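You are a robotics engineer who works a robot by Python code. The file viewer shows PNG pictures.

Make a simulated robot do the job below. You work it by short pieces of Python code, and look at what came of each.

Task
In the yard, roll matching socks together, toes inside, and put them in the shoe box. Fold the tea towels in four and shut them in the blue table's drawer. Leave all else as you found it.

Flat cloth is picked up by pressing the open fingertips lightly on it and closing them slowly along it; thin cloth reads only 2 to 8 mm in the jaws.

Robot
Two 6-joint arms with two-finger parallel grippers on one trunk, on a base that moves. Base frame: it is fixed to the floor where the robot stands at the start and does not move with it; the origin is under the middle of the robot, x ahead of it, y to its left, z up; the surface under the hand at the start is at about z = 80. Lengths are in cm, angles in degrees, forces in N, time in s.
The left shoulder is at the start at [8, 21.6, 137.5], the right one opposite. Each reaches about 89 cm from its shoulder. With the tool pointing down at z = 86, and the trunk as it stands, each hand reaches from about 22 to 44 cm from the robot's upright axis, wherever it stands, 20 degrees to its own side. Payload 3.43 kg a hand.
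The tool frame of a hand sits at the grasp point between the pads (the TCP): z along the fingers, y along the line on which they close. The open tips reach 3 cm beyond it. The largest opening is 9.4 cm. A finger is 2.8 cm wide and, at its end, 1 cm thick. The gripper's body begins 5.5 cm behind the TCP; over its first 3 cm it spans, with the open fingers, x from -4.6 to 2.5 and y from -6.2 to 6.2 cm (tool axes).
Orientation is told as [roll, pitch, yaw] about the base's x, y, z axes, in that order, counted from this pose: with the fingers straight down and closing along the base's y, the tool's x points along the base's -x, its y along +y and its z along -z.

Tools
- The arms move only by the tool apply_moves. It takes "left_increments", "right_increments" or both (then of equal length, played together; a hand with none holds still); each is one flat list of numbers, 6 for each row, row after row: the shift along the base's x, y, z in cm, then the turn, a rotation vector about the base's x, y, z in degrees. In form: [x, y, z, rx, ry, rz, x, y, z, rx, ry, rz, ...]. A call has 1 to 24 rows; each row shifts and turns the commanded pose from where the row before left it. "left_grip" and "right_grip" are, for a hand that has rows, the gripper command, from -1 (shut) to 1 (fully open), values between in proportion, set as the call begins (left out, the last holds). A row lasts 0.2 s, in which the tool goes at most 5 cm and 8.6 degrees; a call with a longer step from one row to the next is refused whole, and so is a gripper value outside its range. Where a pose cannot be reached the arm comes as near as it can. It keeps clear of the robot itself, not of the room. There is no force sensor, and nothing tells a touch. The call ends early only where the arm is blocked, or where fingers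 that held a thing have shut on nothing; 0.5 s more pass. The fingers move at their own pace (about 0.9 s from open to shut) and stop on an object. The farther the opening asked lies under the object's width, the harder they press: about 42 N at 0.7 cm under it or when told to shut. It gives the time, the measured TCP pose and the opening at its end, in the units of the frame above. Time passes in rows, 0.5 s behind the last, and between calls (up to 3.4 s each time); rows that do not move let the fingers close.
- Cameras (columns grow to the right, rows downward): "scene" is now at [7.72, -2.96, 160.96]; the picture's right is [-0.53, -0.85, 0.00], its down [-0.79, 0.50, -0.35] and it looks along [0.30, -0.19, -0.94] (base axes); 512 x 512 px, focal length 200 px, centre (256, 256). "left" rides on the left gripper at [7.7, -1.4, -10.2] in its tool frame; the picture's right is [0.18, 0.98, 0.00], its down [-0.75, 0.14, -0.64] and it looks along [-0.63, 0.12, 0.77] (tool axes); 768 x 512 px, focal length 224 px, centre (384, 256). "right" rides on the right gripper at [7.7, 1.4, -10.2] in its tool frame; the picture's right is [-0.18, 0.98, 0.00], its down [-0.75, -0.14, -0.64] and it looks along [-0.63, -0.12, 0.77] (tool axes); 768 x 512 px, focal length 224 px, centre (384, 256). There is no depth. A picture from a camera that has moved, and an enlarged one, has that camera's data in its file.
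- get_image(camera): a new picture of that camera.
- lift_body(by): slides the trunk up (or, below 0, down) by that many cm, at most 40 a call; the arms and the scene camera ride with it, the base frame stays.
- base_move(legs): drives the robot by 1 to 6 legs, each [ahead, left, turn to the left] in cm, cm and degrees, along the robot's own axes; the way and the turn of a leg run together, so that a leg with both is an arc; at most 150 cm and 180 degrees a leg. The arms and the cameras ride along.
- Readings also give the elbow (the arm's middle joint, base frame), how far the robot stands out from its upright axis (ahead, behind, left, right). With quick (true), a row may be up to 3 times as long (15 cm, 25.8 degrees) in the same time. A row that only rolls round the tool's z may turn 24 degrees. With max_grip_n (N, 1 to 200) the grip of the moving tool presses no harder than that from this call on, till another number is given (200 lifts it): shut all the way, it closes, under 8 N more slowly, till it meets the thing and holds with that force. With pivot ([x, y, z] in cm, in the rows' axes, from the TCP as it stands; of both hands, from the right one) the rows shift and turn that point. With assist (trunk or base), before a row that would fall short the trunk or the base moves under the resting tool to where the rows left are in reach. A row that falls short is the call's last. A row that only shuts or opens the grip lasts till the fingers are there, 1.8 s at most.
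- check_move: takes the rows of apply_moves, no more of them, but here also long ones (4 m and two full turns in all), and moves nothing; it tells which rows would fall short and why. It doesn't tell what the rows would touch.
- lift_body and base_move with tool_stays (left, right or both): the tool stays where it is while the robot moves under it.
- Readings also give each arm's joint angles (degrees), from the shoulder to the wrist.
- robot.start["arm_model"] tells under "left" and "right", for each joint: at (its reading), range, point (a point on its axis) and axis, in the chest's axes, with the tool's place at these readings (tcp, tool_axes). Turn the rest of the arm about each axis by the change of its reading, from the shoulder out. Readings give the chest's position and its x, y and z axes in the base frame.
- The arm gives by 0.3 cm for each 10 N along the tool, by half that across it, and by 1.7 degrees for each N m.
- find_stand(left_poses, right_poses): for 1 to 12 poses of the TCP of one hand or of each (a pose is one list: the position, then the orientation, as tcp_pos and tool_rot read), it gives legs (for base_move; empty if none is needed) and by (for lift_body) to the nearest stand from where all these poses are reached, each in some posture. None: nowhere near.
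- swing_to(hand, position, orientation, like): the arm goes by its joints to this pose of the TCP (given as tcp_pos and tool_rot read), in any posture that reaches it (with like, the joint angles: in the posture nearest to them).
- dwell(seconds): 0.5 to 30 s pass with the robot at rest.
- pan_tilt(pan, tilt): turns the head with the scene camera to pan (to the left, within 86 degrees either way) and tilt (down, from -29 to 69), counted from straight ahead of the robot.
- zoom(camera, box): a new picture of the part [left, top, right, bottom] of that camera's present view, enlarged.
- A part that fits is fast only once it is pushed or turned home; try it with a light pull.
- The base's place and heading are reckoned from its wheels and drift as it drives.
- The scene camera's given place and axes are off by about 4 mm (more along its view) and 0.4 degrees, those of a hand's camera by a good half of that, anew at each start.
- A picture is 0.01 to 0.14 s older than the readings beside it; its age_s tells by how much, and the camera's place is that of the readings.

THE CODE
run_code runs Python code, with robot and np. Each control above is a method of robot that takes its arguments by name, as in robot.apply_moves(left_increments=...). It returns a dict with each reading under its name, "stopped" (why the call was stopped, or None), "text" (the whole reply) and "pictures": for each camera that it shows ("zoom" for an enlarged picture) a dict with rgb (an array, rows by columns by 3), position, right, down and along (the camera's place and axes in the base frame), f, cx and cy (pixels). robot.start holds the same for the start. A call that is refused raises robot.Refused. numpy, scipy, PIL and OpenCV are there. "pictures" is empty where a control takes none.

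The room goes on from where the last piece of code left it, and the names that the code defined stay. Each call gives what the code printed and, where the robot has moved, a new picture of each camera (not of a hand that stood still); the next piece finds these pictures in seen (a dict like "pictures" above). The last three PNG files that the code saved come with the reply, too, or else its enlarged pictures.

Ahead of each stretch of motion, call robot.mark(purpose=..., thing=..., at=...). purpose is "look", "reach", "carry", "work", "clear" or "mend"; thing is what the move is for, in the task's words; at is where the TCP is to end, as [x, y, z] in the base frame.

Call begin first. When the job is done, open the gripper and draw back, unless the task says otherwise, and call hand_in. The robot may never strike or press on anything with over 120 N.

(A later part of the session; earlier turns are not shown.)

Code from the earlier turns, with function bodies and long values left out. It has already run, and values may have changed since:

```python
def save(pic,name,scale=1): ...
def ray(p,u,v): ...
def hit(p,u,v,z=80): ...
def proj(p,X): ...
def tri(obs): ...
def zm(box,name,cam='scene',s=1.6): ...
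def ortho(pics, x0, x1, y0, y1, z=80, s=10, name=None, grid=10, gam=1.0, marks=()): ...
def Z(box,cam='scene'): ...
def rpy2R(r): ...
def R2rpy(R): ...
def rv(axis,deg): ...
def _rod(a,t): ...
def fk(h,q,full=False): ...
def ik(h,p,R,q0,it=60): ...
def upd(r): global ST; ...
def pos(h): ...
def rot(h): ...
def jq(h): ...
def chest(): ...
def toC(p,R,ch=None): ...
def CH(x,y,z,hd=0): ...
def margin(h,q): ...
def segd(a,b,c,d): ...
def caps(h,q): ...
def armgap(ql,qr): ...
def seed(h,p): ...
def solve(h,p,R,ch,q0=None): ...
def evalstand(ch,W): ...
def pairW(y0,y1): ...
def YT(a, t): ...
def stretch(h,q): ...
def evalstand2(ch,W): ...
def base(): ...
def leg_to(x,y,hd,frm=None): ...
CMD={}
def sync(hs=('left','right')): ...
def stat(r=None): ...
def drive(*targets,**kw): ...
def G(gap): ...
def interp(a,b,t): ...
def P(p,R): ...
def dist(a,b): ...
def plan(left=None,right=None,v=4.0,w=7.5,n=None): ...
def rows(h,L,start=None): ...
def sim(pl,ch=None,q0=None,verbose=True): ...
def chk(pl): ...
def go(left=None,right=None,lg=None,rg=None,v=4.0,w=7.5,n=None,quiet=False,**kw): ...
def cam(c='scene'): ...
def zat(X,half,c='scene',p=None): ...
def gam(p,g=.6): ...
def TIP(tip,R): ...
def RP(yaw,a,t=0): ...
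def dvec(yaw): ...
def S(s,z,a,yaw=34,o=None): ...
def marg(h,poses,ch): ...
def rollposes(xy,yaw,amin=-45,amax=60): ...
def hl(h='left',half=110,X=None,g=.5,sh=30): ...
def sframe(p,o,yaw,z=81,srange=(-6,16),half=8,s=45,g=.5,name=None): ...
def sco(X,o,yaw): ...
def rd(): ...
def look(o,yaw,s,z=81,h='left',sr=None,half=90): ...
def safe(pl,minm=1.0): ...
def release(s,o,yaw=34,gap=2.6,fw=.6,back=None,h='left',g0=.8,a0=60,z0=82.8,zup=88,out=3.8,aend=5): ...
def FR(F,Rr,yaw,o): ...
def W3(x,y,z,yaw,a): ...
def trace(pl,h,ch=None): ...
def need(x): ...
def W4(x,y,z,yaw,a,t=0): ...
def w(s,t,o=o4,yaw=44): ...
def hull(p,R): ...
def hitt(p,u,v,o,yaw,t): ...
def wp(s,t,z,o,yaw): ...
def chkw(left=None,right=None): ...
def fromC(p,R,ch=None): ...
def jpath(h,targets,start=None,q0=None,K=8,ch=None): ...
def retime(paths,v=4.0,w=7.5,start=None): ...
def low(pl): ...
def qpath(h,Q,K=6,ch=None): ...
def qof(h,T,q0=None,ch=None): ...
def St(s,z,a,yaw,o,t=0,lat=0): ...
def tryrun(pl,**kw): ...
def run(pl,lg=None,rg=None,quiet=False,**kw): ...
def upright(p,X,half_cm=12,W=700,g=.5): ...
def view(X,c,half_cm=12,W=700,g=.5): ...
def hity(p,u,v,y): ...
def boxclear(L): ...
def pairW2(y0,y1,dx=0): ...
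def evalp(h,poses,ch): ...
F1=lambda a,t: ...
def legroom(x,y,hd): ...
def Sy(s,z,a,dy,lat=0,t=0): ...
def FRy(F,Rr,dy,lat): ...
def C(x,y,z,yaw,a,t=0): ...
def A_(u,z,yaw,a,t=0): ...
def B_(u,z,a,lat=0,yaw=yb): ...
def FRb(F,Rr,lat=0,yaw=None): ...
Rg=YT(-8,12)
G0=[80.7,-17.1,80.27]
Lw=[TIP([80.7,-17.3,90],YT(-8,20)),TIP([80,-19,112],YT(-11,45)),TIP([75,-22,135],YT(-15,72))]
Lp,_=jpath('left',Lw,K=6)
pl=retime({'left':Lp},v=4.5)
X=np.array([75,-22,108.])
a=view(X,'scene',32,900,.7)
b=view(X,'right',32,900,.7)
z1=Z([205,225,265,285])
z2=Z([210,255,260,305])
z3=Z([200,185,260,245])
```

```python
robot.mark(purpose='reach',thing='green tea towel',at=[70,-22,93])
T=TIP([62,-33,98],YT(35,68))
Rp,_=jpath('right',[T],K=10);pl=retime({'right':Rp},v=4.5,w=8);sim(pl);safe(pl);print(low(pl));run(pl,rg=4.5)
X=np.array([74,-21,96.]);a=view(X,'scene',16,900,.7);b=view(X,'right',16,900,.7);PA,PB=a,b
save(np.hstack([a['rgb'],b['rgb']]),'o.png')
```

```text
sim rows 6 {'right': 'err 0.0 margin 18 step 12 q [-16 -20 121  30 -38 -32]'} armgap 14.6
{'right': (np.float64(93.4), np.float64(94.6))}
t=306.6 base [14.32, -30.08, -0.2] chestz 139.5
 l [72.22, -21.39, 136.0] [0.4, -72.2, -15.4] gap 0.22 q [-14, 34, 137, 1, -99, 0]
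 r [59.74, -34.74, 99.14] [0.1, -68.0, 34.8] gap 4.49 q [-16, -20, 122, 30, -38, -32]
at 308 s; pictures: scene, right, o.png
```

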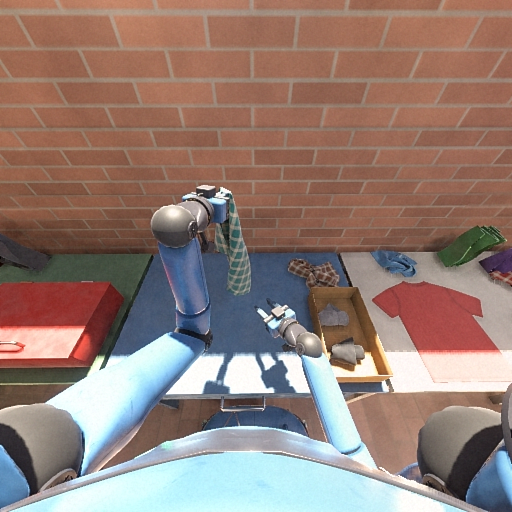

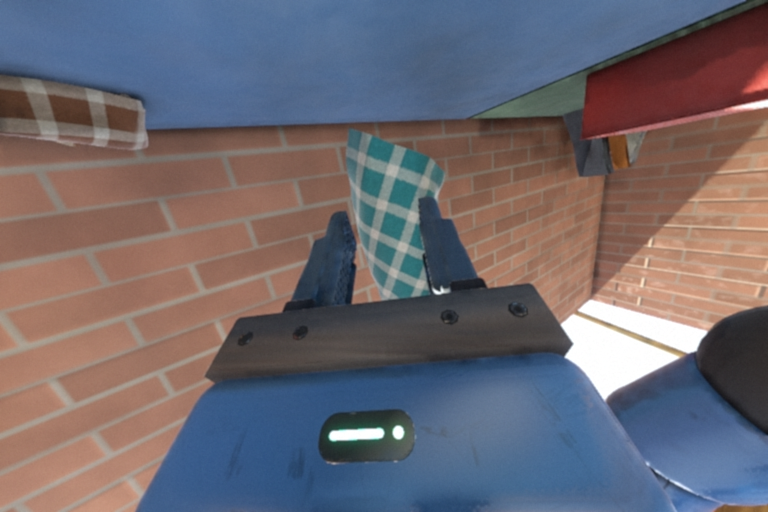

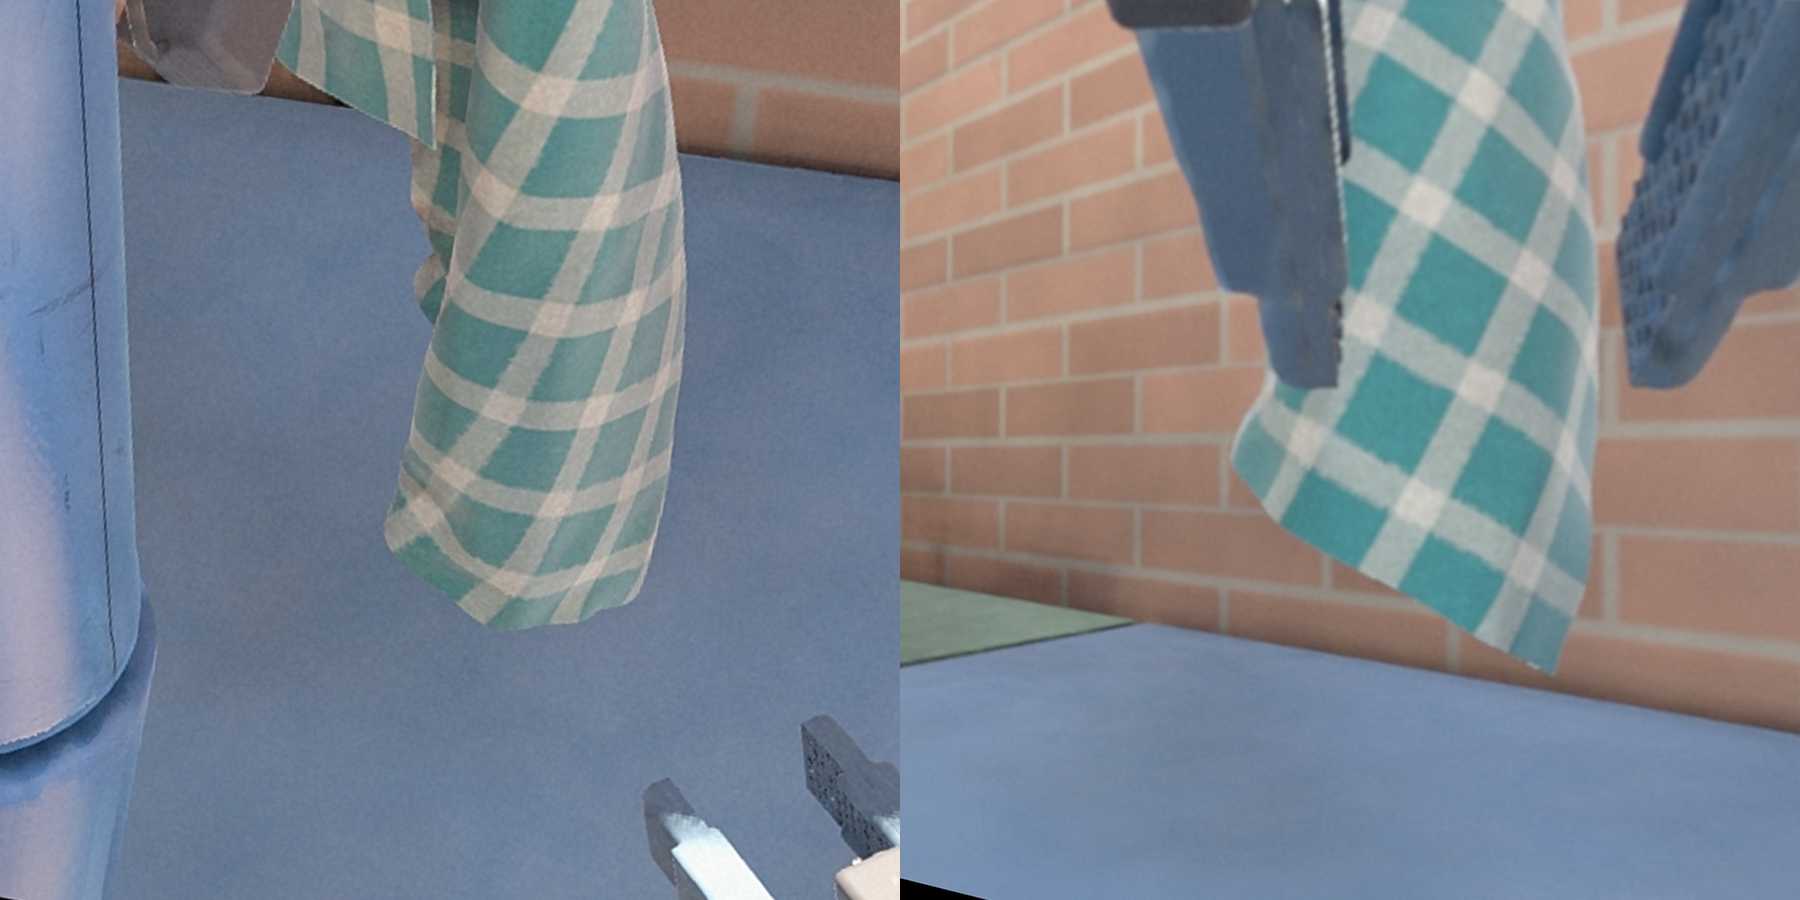

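```python
for nm,a_,b_ in(('lowest',(637,602),(655,675)),('hem s1',(568,622),(595,642)),('hem s2',(475,620),(478,582)),('hem s3',(398,548),(370,512)),('x1',(508,584),(517,505)),('x2',(430,517),(405,438))):
    Xx,e=tri([(PA,*a_),(PB,*b_)]);print(nm,Xx.round(1),e)
z1=Z([222,250,246,274]);z2=Z([222,272,246,296]);z3=zat([74,-19,94],36,'right')
save(np.hstack([gam(z1,.7),gam(z2,.7),np.rot90(gam(z3,.8),2)]),'o.png')
```

```text
lowest [ 73.5 -28.6  89.2] [0.43, 0.43]
hem s1 [ 72.1 -26.7  90. ] [1.03, 1.03]
hem s2 [ 70.7 -23.4  91.6] [1.04, 1.04]
hem s3 [ 71.  -19.8  93.9] [0.11, 0.11]
x1 [ 70.9 -24.7  94. ] [1.1, 1.1]
x2 [ 71.1 -21.1  96.3] [0.27, 0.27]
at 308 s; pictures: o.png
```

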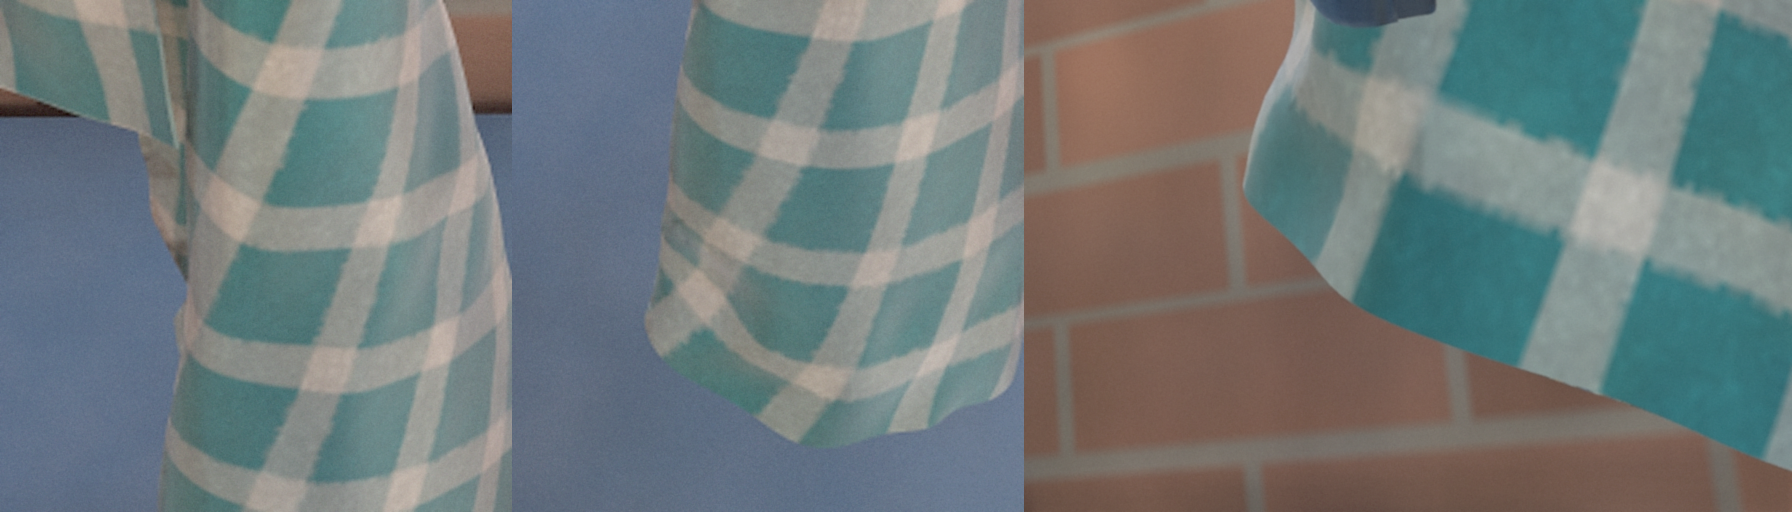

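```python
def rayd(p,u,v):
    d=ray(p,u,v);d=d[1] if isinstance(d,tuple) else d;return np.array(d)/np.linalg.norm(d)
def atx(p,u,v,x): d=rayd(p,u,v);return np.array(p['position'])+d*(x-p['position'][0])/d[0]
print([atx(PA,435,148,x).round(1) for x in(70,72,74,76,78)])
def TZ(z,x):
    """tool with fingers along z and the camera on the side x"""
    z=np.array(z,float);z/=np.linalg.norm(z);x=np.array(x,float);x=x-z*(x@z);x/=np.linalg.norm(x);return np.stack([x,np.cross(z,x),z],1)
def dirv(az,el): a,e=np.radians([az,el]);return np.array([np.cos(a)*np.cos(e),np.sin(a)*np.cos(e),np.sin(e)])
B0=np.array([73.5,-18.5,112.])
for az in(0,15,30):
  for el in(35,45):
    for sx in(1,-1):
        R=TZ(dirv(az,el),dirv(az+90*sx,0));T=TIP(B0,R);q,e=solve('right',*T,chest(),jq('right'))
        print(az,el,sx,round(e,1),q.round(),round(armgap(jq('left'),q),1))
```

```text
[array([ 70. , -21.3, 116.1]), array([ 72. , -20.9, 113.8]), array([ 74. , -20.5, 111.6]), array([ 76. , -20.1, 109.4]), array([ 78. , -19.7, 107.2])]
0 35 1 0.0 [-46.  19.  64.  42.  61.  35.] 4.5
0 35 -1 0.0 [ -46.   19.   64. -138.  -61.   35.] 4.5
0 45 1 22.6 [ -44.   26.   36.  164.  -84. -127.] 3.8
0 45 -1 0.0 [ -44.   25.   48. -149.  -74.   47.] 6.0
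15 35 1 19.0 [ -41.   14.   63.  164.  -54. -121.] 4.0
15 35 -1 0.0 [ -41.   13.   72. -151.  -47.   54.] 7.5
15 45 1 16.4 [ -39.   20.   50.  164.  -69. -114.] 5.6
15 45 -1 0.0 [ -40.   20.   56. -161.  -63.   63.] 9.2
30 35 1 8.8 [-34.  11.  73. 164. -41. -96.] 8.9
30 35 -1 4.4 [ -35.   11.   74. -164.  -40.   83.] 11.2
30 45 1 8.9 [-34.  18.  58. 164. -60. -94.] 9.4
30 45 -1 5.8 [ -34.   18.   59. -164.  -59.   85.] 12.2
at 308 s; pictures: none, as the robot has not moved
```

```python
for az in(5,15,25):
  for el in(-15,0,15):
    R=TZ(dirv(az,el),[0,0,-1]);out=[]
    for back in(8,-2):
        T=TIP(np.array([74,-20,112.5])-dirv(az,el)*back,R);Rp,qs=jpath('right',[T],K=6);out.append((qs[0].round().astype(int).tolist(),round(armgap(jq('left'),qs[0]),1)))
    print(az,el,out)
```

```text
5 -15 [([-54, 8, 120, -51, -70, 39], np.float64(-2.2)), ([-44, 16, 103, -46, -58, 40], np.float64(-0.3))]
5 0 [([-55, 2, 111, -72, -54, 61], np.float64(-2.7)), ([-45, 13, 98, -67, -44, 60], np.float64(-0.2))]
5 15 [([-54, 1, 98, -103, -48, 92], np.float64(-0.5)), ([-44, 12, 88, -101, -38, 92], np.float64(1.1))]
15 -15 [([-47, 3, 126, -35, -62, 28], np.float64(2.2)), ([-40, 13, 107, -31, -51, 27], np.float64(2.9))]
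15 0 [([-48, -4, 118, -58, -40, 51], np.float64(2.1)), ([-40, 10, 102, -52, -32, 47], np.float64(3.0))]
15 15 [([-47, -5, 103, -104, -32, 98], np.float64(3.4)), ([-40, 9, 92, -101, -24, 96], np.float64(4.0))]
25 -15 [([-38, 0, 129, -15, -56, 12], np.float64(4.9)), ([-35, 12, 109, -13, -47, 11], np.float64(6.4))]
25 0 [([-39, -7, 121, -31, -27, 28], np.float64(5.2)), ([-35, 8, 104, -25, -24, 23], np.float64(6.6))]
25 15 [([-38, -8, 107, -117, -14, 115], np.float64(5.9)), ([-35, 7, 94, -109, -10, 107], np.float64(7.3))]
at 308 s; pictures: none, as the robot has not moved
```

```python
R=TZ(dirv(22,-8),[0,0,-1]);T=TIP(np.array([74,-20.5,112.5])-dirv(22,-8)*9,R)
Rp,qs=jpath('right',[T],K=8);pl=retime({'right':Rp},v=4.5,w=8);sim(pl);safe(pl);run(pl,rg=3.6)
X=np.array([74,-20,112.]);a=view(X,'scene',10,900,.7);b=view(X,'right',10,900,.7);PA,PB=a,b
save(np.hstack([a['rgb'],b['rgb']]),'o.png')
```

```text
sim rows 5 {'right': 'err 0.0 margin 19 step 14 q [-41  -5 128 -28 -44  23]'} armgap 4.4
t=310.0 base [14.32, -30.08, -0.2] chestz 139.5
 l [72.21, -21.39, 136.0] [0.4, -72.2, -15.4] gap 0.22 q [-14, 34, 137, 1, -99, 0]
 r [63.01, -25.09, 114.23] [0.2, -82.2, 21.8] gap 3.59 q [-41, -5, 128, -28, -44, 23]
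at 312 s; pictures: scene, right, o.png
```

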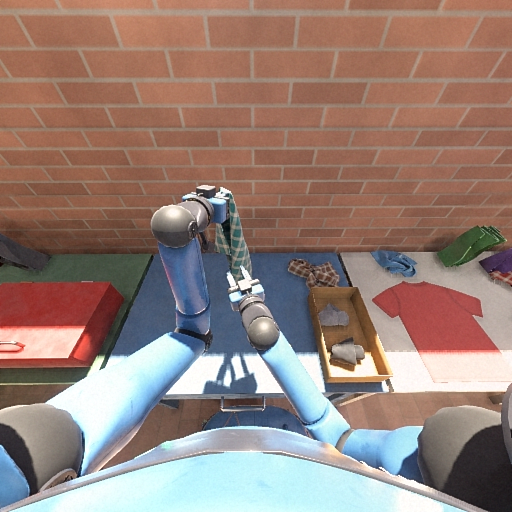

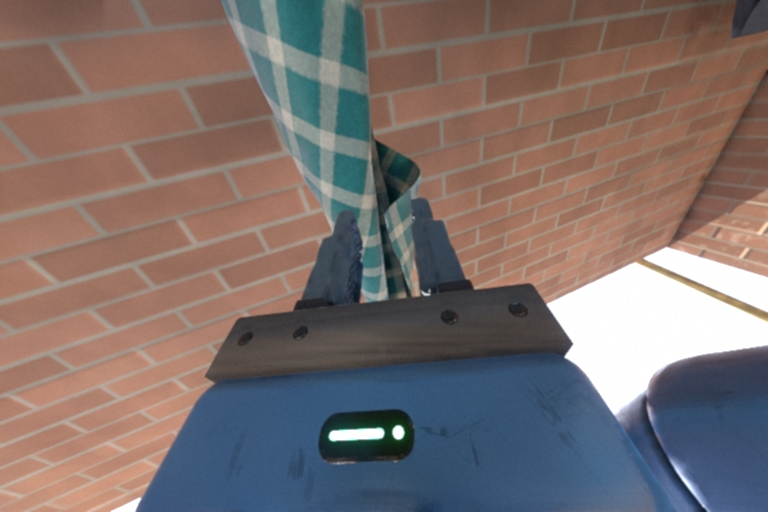

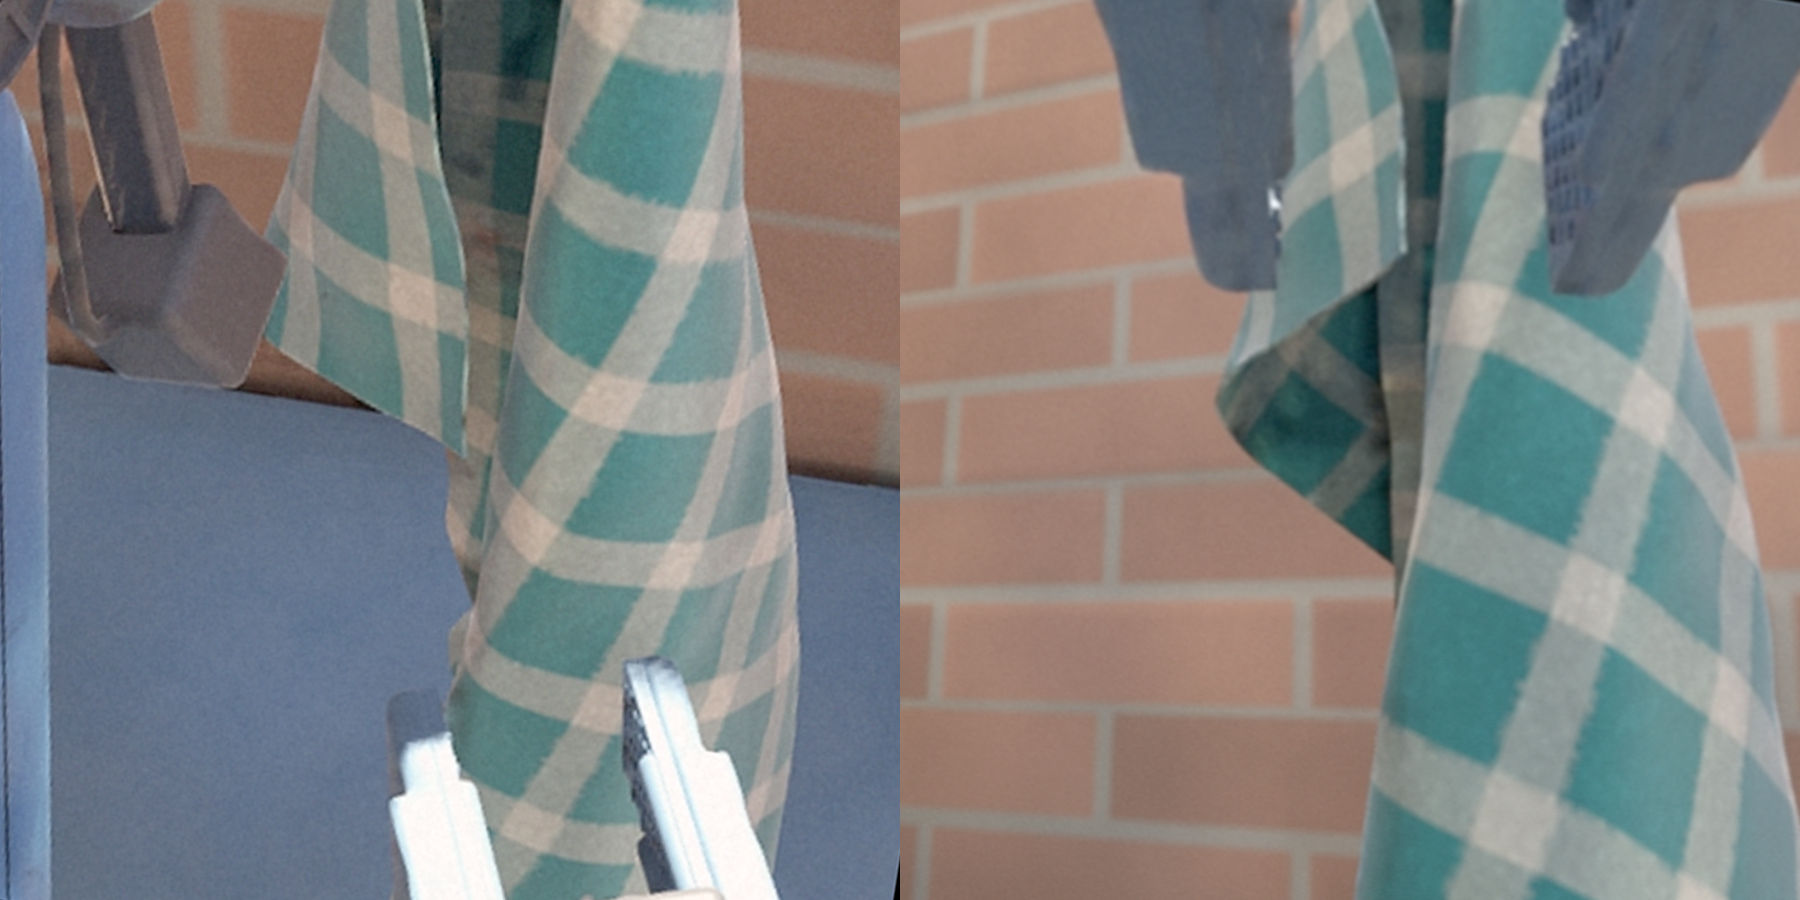

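```python
pts={}
for nm,a_,b_ in(('corner',(465,457),(507,250)),('hem stripe1',(420,425),(462,290)),('cross1',(412,298),(455,160)),('hem stripe2',(305,365),(355,348)),('hem up',(467,320),(500,120)),('lobe cross',(600,398),(572,312)),('lobe cross2',(670,578),(690,598)),('lobe cross3',(695,240),(622,115))):
    Xx,e=tri([(PA,*a_),(PB,*b_)]);pts[nm]=Xx;print(nm,Xx.round(1),e)
print(PB['position'])
```

```text
corner [ 71.  -21.6 115.3] [0.64, 0.64]
hem stripe1 [ 72.1 -20.3 115. ] [0.58, 0.58]
cross1 [ 72.6 -20.  118.2] [0.55, 0.55]
hem stripe2 [ 73.8 -17.3 114.5] [0.44, 0.44]
hem up [ 71.8 -21.3 118.5] [0.53, 0.53]
lobe cross [ 73.6 -23.1 114.8] [0.21, 0.21]
lobe cross2 [ 74.1 -25.1 108.7] [0.01, 0.01]
lobe cross3 [ 74.  -24.6 119.3] [0.52, 0.52]
[ 52.16 -27.91 107.88]
at 312 s; pictures: none, as the robot has not moved
```

```python
Bc=atx(PB,507,250,71.0);Bs=atx(PB,462,290,72.1);print(Bc.round(2),Bs.round(2))
dz=dirv(36,-6);R=TZ(dz,[0,0,-1]);lat=np.array([-np.sin(np.radians(36)),np.cos(np.radians(36)),0])
tipB=Bc+dz*2.8+lat*.3+[0,0,1.5];print(tipB.round(2))
robot.mark(purpose='reach',thing='green tea towel',at=(tipB-3*dz).tolist())
pl=plan(right=[TIP(tipB-dz*5,R),TIP(tipB,R)],v=[3,1.8]);safe(pl);run(pl,rg=3.2)
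a=view(Bc,'scene',6,600,.7);b=view(Bc,'right',6,600,.7)
go(right=[CMD['right']],rg=0,n=[3])
a2=view(Bc,'scene',6,600,.7);b2=view(Bc,'right',6,600,.7)
save(np.vstack([np.hstack([a['rgb'],b['rgb']]),np.hstack([a2['rgb'],b2['rgb']])]),'o.png')
```

```text
[ 71.   -22.26 115.31] [ 72.1  -20.95 115.  ]
[ 73.08 -20.39 116.52]
t=313.6 base [14.32, -30.08, -0.2] chestz 139.5
 l [72.27, -21.36, 136.0] [0.3, -72.2, -15.3] gap 0.22 q [-14, 34, 137, 1, -99, 0]
 r [70.65, -22.29, 116.87] [-1.1, -84.2, 37.0] gap 3.19 q [-29, 7, 118, 11, -41, -9]
t=317.3 base [14.32, -30.08, -0.2] chestz 139.5
 l [72.27, -21.35, 136.0] [0.3, -72.2, -15.3] gap 0.22 q [-14, 34, 137, 1, -99, 0]
 r [70.7, -22.29, 116.78] [-1.0, -84.1, 36.9] gap 0.2 q [-29, 7, 117, 11, -41, -9]
at 320 s; pictures: scene, right, o.png
```

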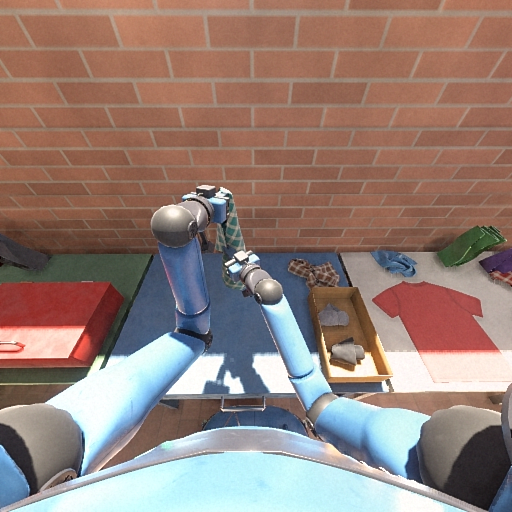

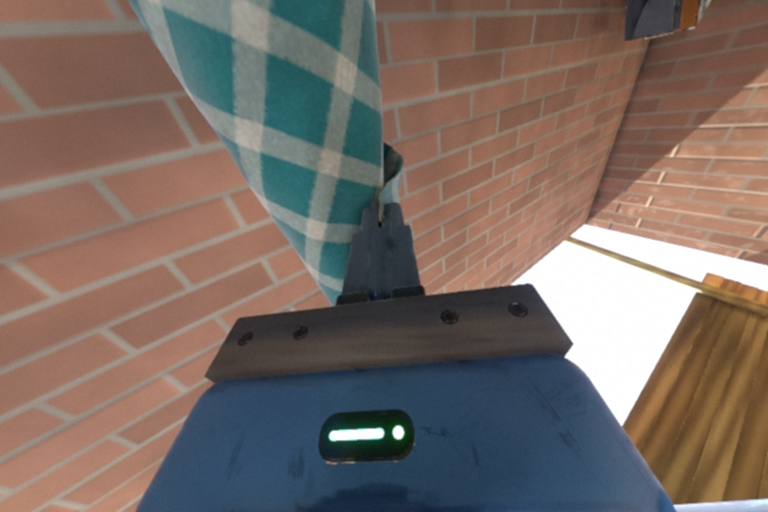

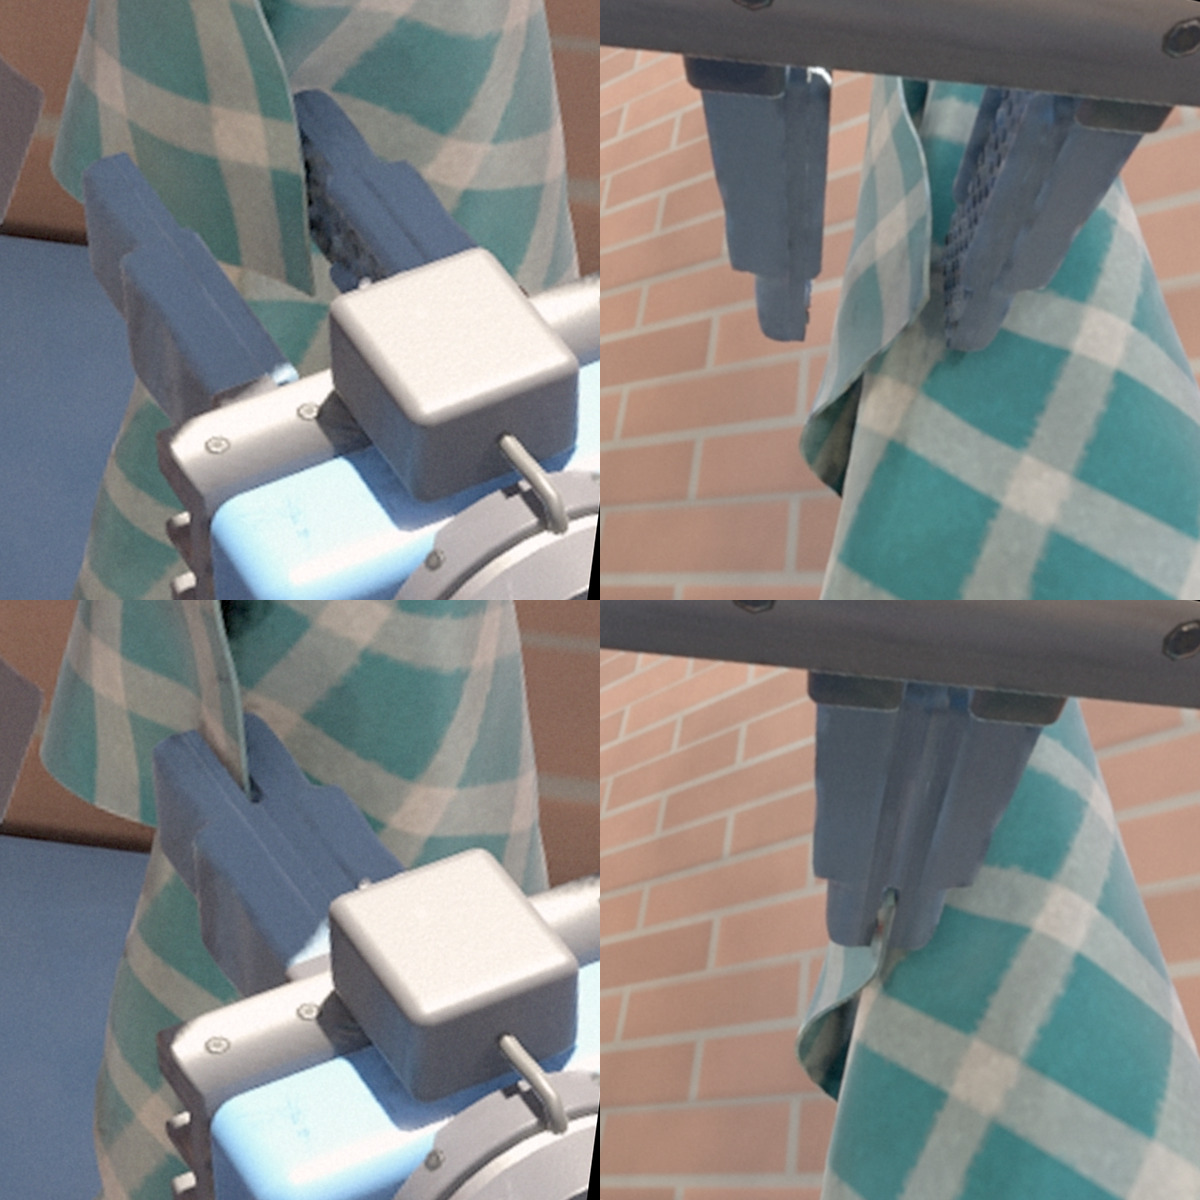

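```python
def tipof(h): return CMD[h][0]+3*CMD[h][1][:,2]
def HL(p,el,az=0): return TIP(p,TZ(dirv(az,el),dirv(az+90,0)))
def HR(p,el,az=0): return TIP(p,TZ(dirv(az,el),dirv(az-90,0)))
robot.mark(purpose='work',thing='green tea towel',at=[70,-39,129])
TL=HL([73,-18.5,128.5],-15,-8);TR=HR([73,-39,128.5],-15,8)
Lp=[interp(CMD['left'],TL,t) for t in np.linspace(0,1,13)[1:]];Rp=[interp(CMD['right'],TR,t) for t in np.linspace(0,1,13)[1:]]
tl0,tr0=tipof('left'),tipof('right');Lq=[];Rq=[]
for i,t in enumerate(np.linspace(0,1,13)[1:]):
    tl=tl0+(np.array([73,-18.5,128.5])-tl0)*t;ang=np.radians(-5+95*t);Dd=18.7+1.8*t
    v=np.array([-1.9*(1-t)-3.5*np.sin(np.pi*t),-np.sin(ang)*Dd,-np.cos(ang)*Dd]);v*=Dd/np.linalg.norm(v)
    Lq.append(TIP(tl,Lp[i][1]));Rq.append(TIP(tl+v,Rp[i][1]))
pl=retime({'left':Lq,'right':Rq},v=4,w=8.2);sim(pl);chk(pl)
```

```text
sim rows 11 {'left': 'err 0.0 margin 5 step 8 q [-13  17 142  -5 -85 -88]', 'right': 'err 0.0 margin 5 step 7 q [-19  18 140 -10 -84 -86]'} armgap 10.0
check: every row is in reach
at 320 s; pictures: scene
```

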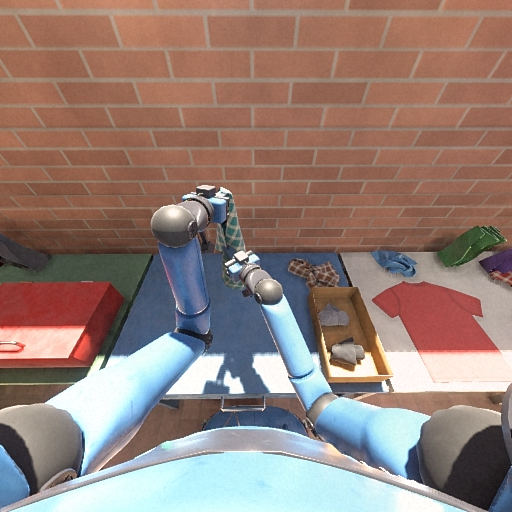

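```python
run(pl)
X=np.array([74,-29,110.]);a=view(X,'scene',28,1000,.7);save(a['rgb'],'o.png')
```

```text
t=322.6 base [14.32, -30.08, -0.2] chestz 139.5
 l [70.14, -18.23, 129.36] [74.9, 0.1, -98.0] gap 0.22 q [-13, 18, 142, -6, -85, -88]
 r [70.11, -39.56, 129.3] [-74.9, 0.0, 97.9] gap 0.2 q [-19, 18, 141, -10, -84, -86]
at 324 s; pictures: scene, right, left, o.png
```

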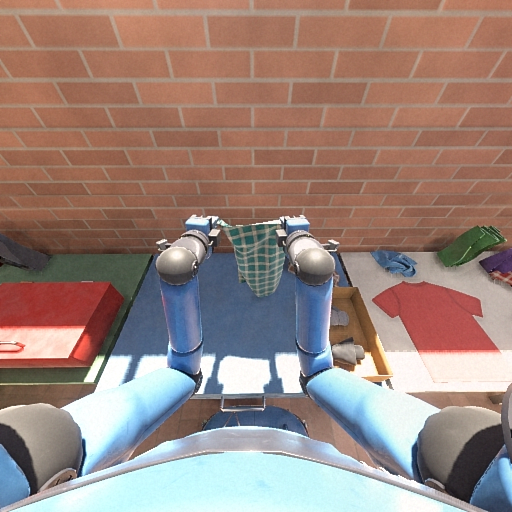

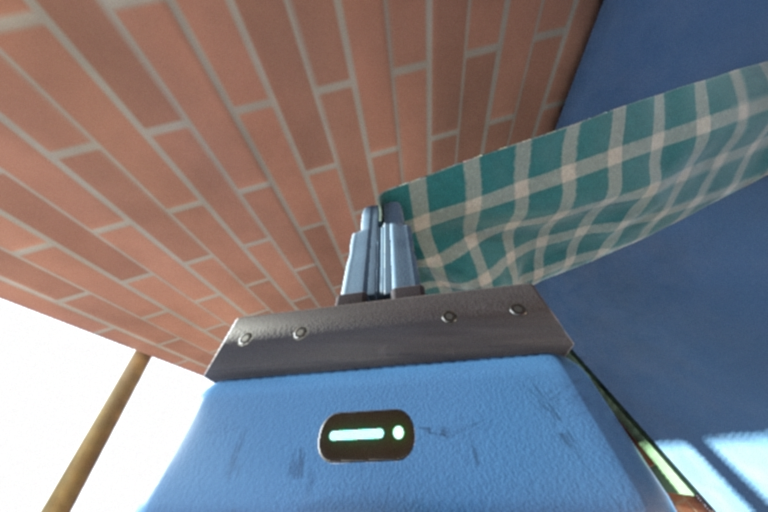

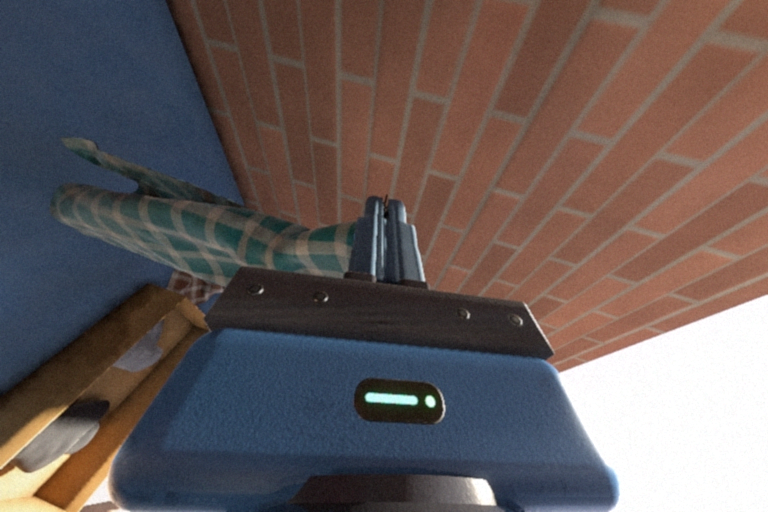

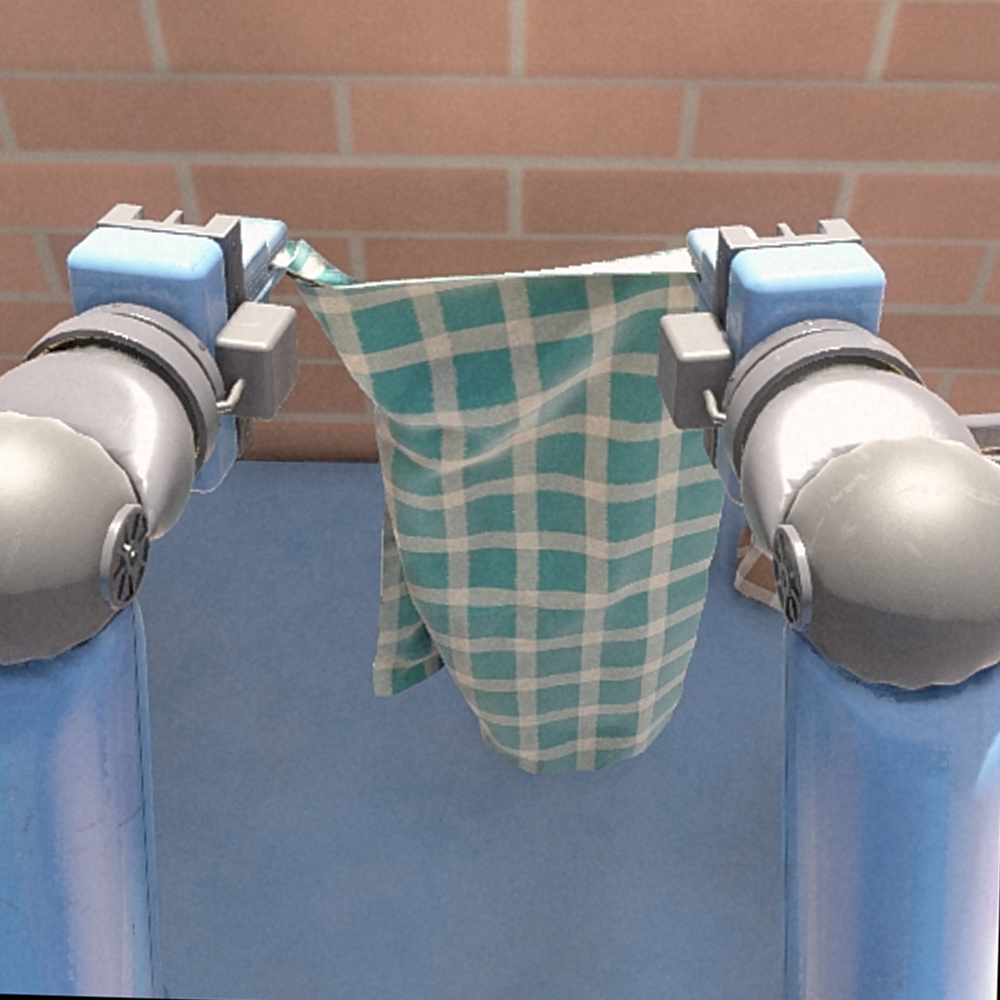

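```python
X=np.array([73.5,-22,127.5]);a=view(X,'scene',6,800,.8);b=view([74,-22,118],'left',14,800,.6)
save(np.hstack([a['rgb'],b['rgb']]),'o.png')
```

```text
at 328 s; pictures: o.png
```

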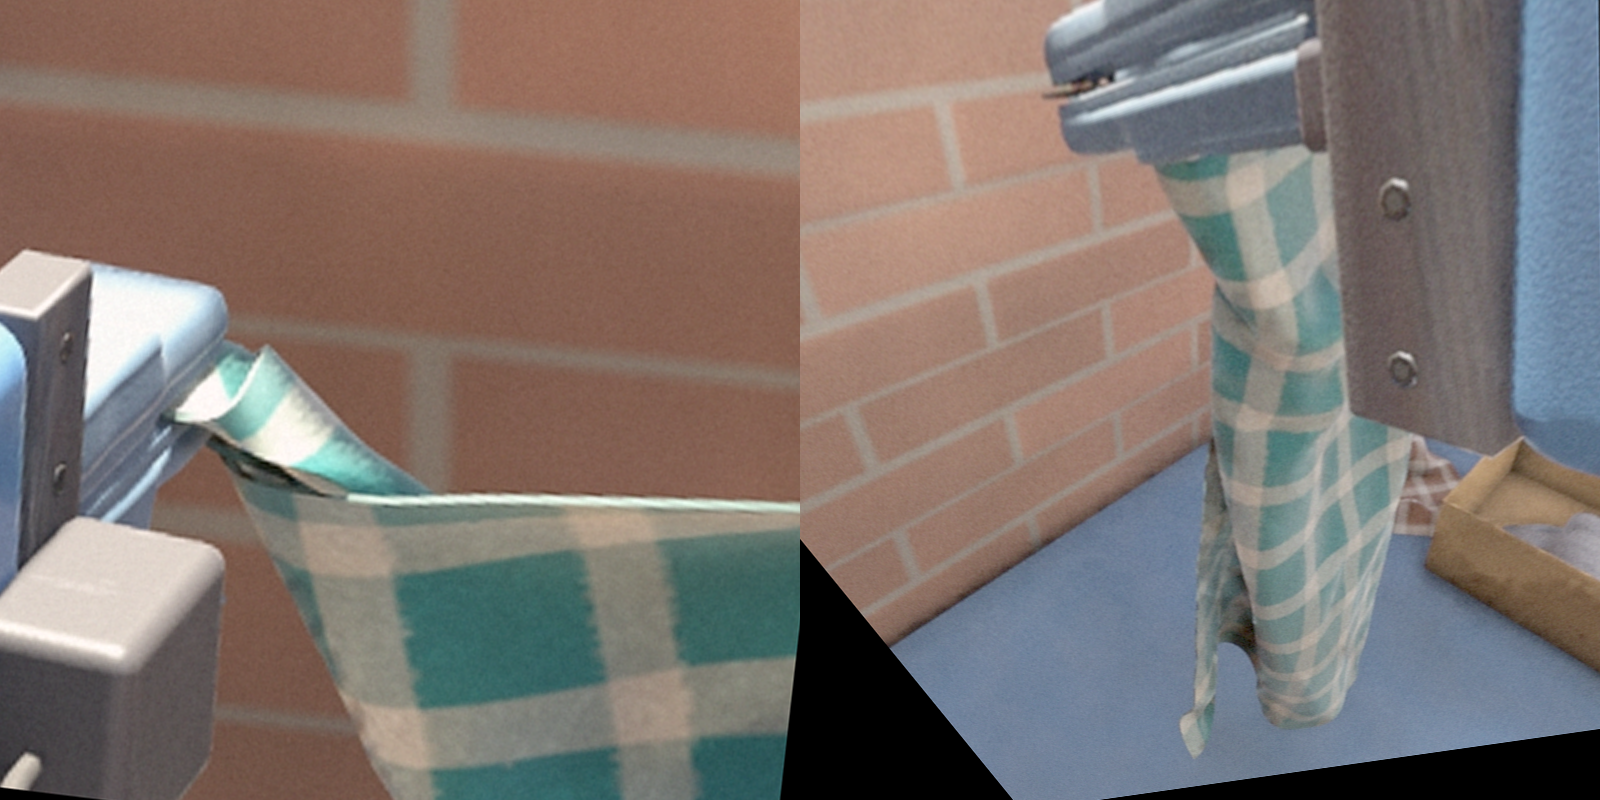

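```python
Y=[0,1,0]
for x in(74,77,80):
    for a,yw in((20,-55),(28,-55),(35,-55)):
        print(x,a,yw,evalp('left',[TIP([x,-18,126],rv(Y,-a)@YT(yw,0))],chest()),evalp('right',[HR([x,-39,126],-40,8)],chest()))
```

```text
74 20 -55 [(15.2, -12, 112, -7, -115)] [(0.0, -17, 130, -7, -114)]
74 28 -55 [(11.8, -13, 118, -9, -115)] [(0.0, -17, 130, -7, -114)]
74 35 -55 [(8.4, -13, 123, -10, -115)] [(0.0, -17, 130, -7, -114)]
77 20 -55 [(12.0, -11, 104, -6, -115)] [(0.0, -15, 124, -6, -110)]
77 28 -55 [(9.0, -12, 111, -7, -115)] [(0.0, -15, 124, -6, -110)]
77 35 -55 [(5.9, -12, 116, -9, -115)] [(0.0, -15, 124, -6, -110)]
80 20 -55 [(9.1, -10, 96, -5, -115)] [(0.0, -14, 118, -5, -106)]
80 28 -55 [(6.4, -11, 104, -6, -115)] [(0.0, -14, 118, -5, -106)]
80 35 -55 [(3.6, -11, 109, -8, -115)] [(0.0, -14, 118, -5, -106)]
at 328 s; pictures: none, as the robot has not moved
```

```python
def LA(p,a,yw=-45): return TIP(p,rv(Y,-a)@YT(yw,0))
def RA(p,a,yw=90): return TIP(p,rv(Y,-a)@YT(yw,0))
Lp,_=jpath('left',[LA([78,-17.6,126],47,-25)],K=8);Rp,_=jpath('right',[RA([78,-39,126],50,92)],K=8)
pl=retime({'left':Lp,'right':Rp},v=4,w=8.2);sim(pl);print([round(np.linalg.norm((a[0]+3*a[1][:,2])-(b[0]+3*b[1][:,2])),1) for a,b in zip(pl['left'],pl['right'])]);safe(pl);run(pl)
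X=np.array([78,-28,110.]);a=view(X,'scene',28,900,.7);b=view([78.5,-21,125],'scene',7,900,.8);save(np.hstack([a['rgb'],b['rgb']]),'o.png')
```

```text
sim rows 10 {'left': 'err 0.0 margin 1 step 7 q [ -13   38  122  -11 -114  -20]', 'right': 'err 0.0 margin 6 step 3 q [ -19   37  121  -15 -109  -85]'} armgap 9.3
[np.float64(20.5), np.float64(20.5), np.float64(20.6), np.float64(20.7), np.float64(20.8), np.float64(20.9), np.float64(21.0), np.float64(21.1), np.float64(21.3), np.float64(21.4)]
t=330.3 base [14.32, -30.08, -0.2] chestz 139.5
 l [75.9, -17.71, 128.13] [24.6, -41.7, -34.4] gap 0.22 q [-13, 38, 122, -11, -114, -20]
 r [75.77, -39.11, 127.88] [-50.1, 1.5, 91.3] gap 0.2 q [-19, 37, 122, -15, -109, -85]
at 332 s; pictures: scene, right, left, o.png
```

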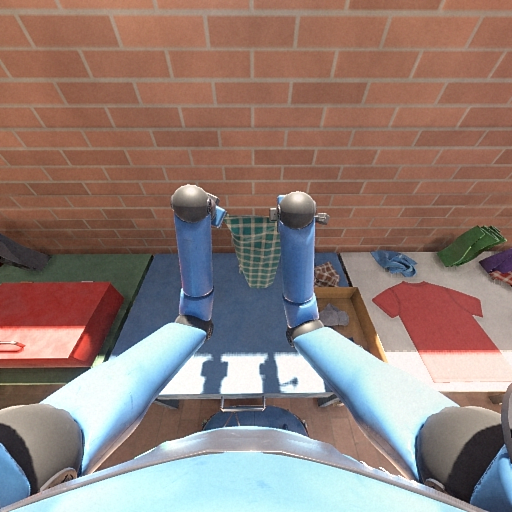

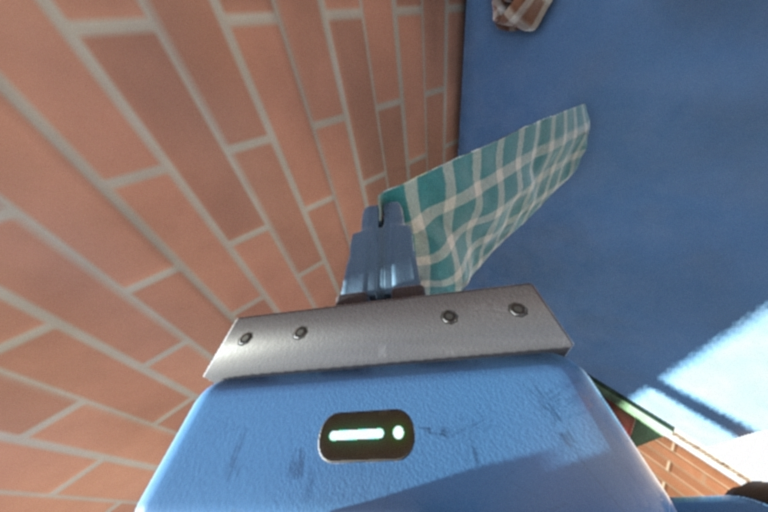

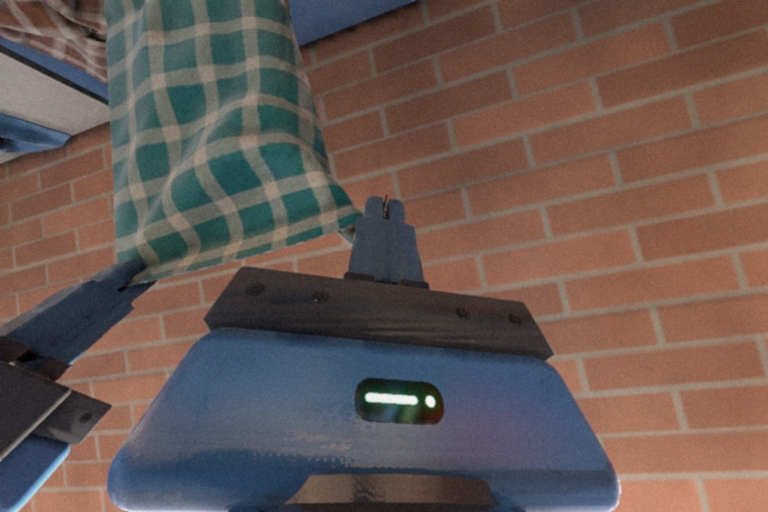

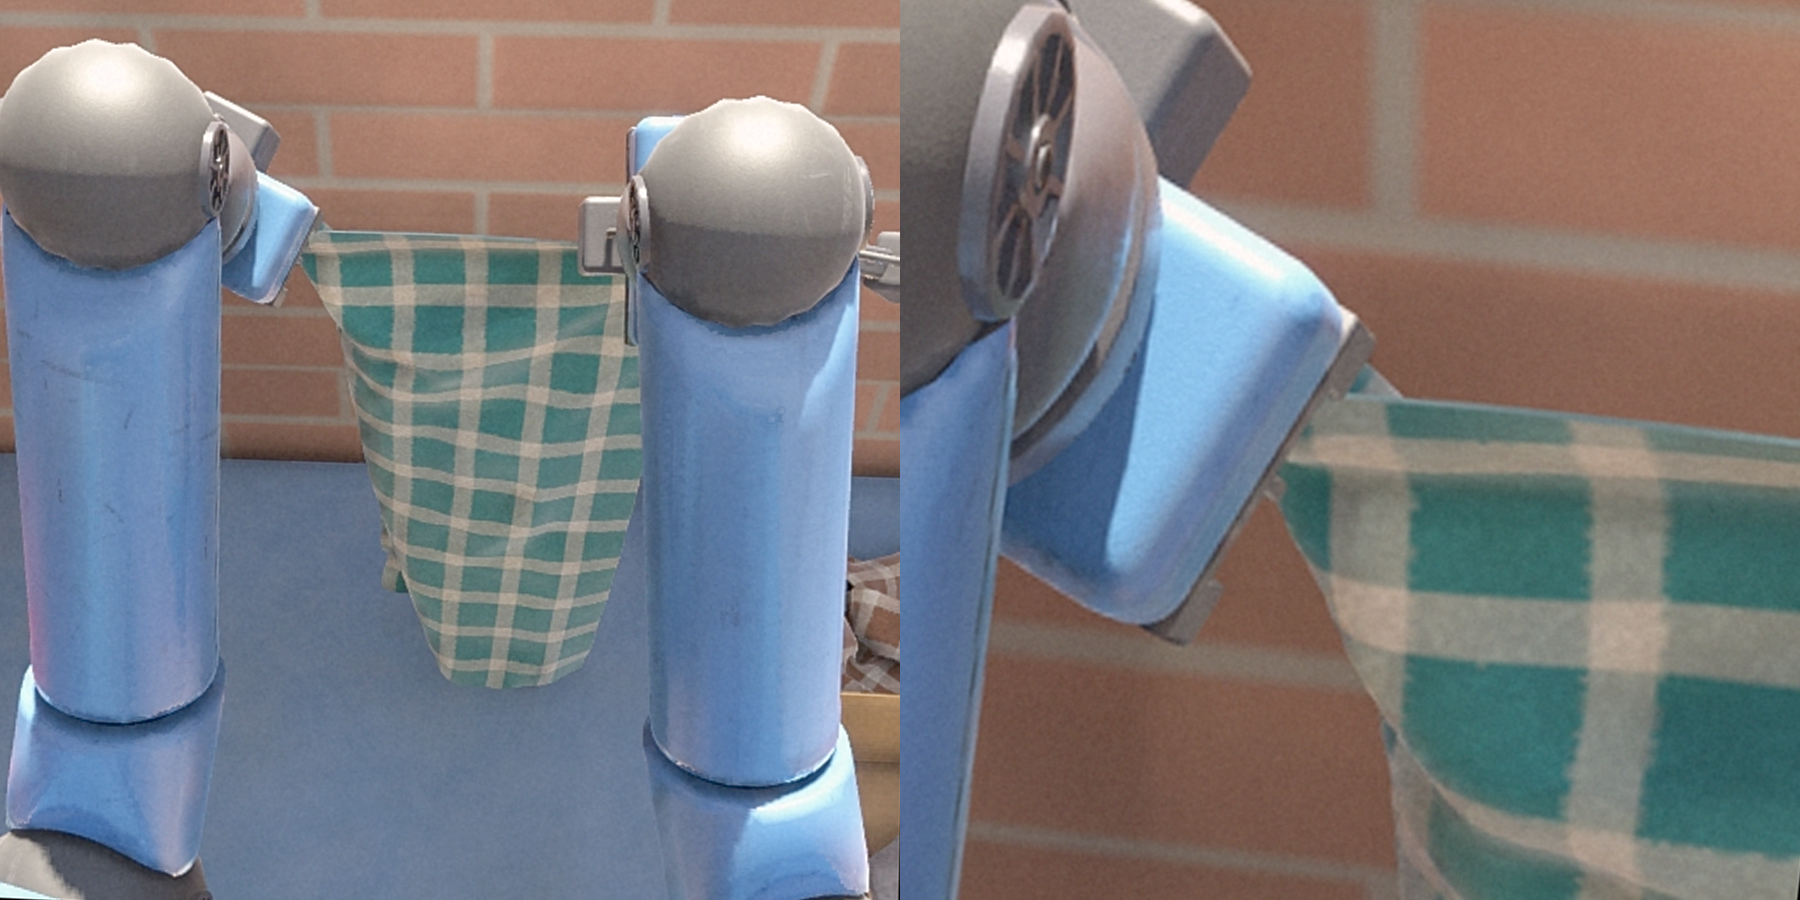

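```python
Lw=[LA([78,-18.4,126],47,15),LA([78,-19.4,126],47,60)]
pl=plan(left=Lw,w=8.4);sim(pl);safe(pl,0);run(pl)
X=np.array([78,-28,110.]);a=view(X,'scene',28,900,.7);b=view([78.5,-23,120],'left',14,900,.6);save(np.hstack([a['rgb'],b['rgb']]),'o.png')
```

```text
sim rows 11 {'left': 'err 0.0 margin 1 step 8 q [ -15   39  121  -13 -114   66]'} armgap 6.0
t=335.0 base [14.32, -30.08, -0.2] chestz 139.5
 l [75.83, -19.53, 128.1] [-42.6, -21.5, 68.7] gap 0.22 q [-16, 39, 121, -13, -114, 66]
 r [75.72, -39.11, 127.91] [-50.1, 1.5, 91.3] gap 0.2 q [-19, 37, 122, -15, -109, -85]
at 336 s; pictures: scene, left, o.png
```

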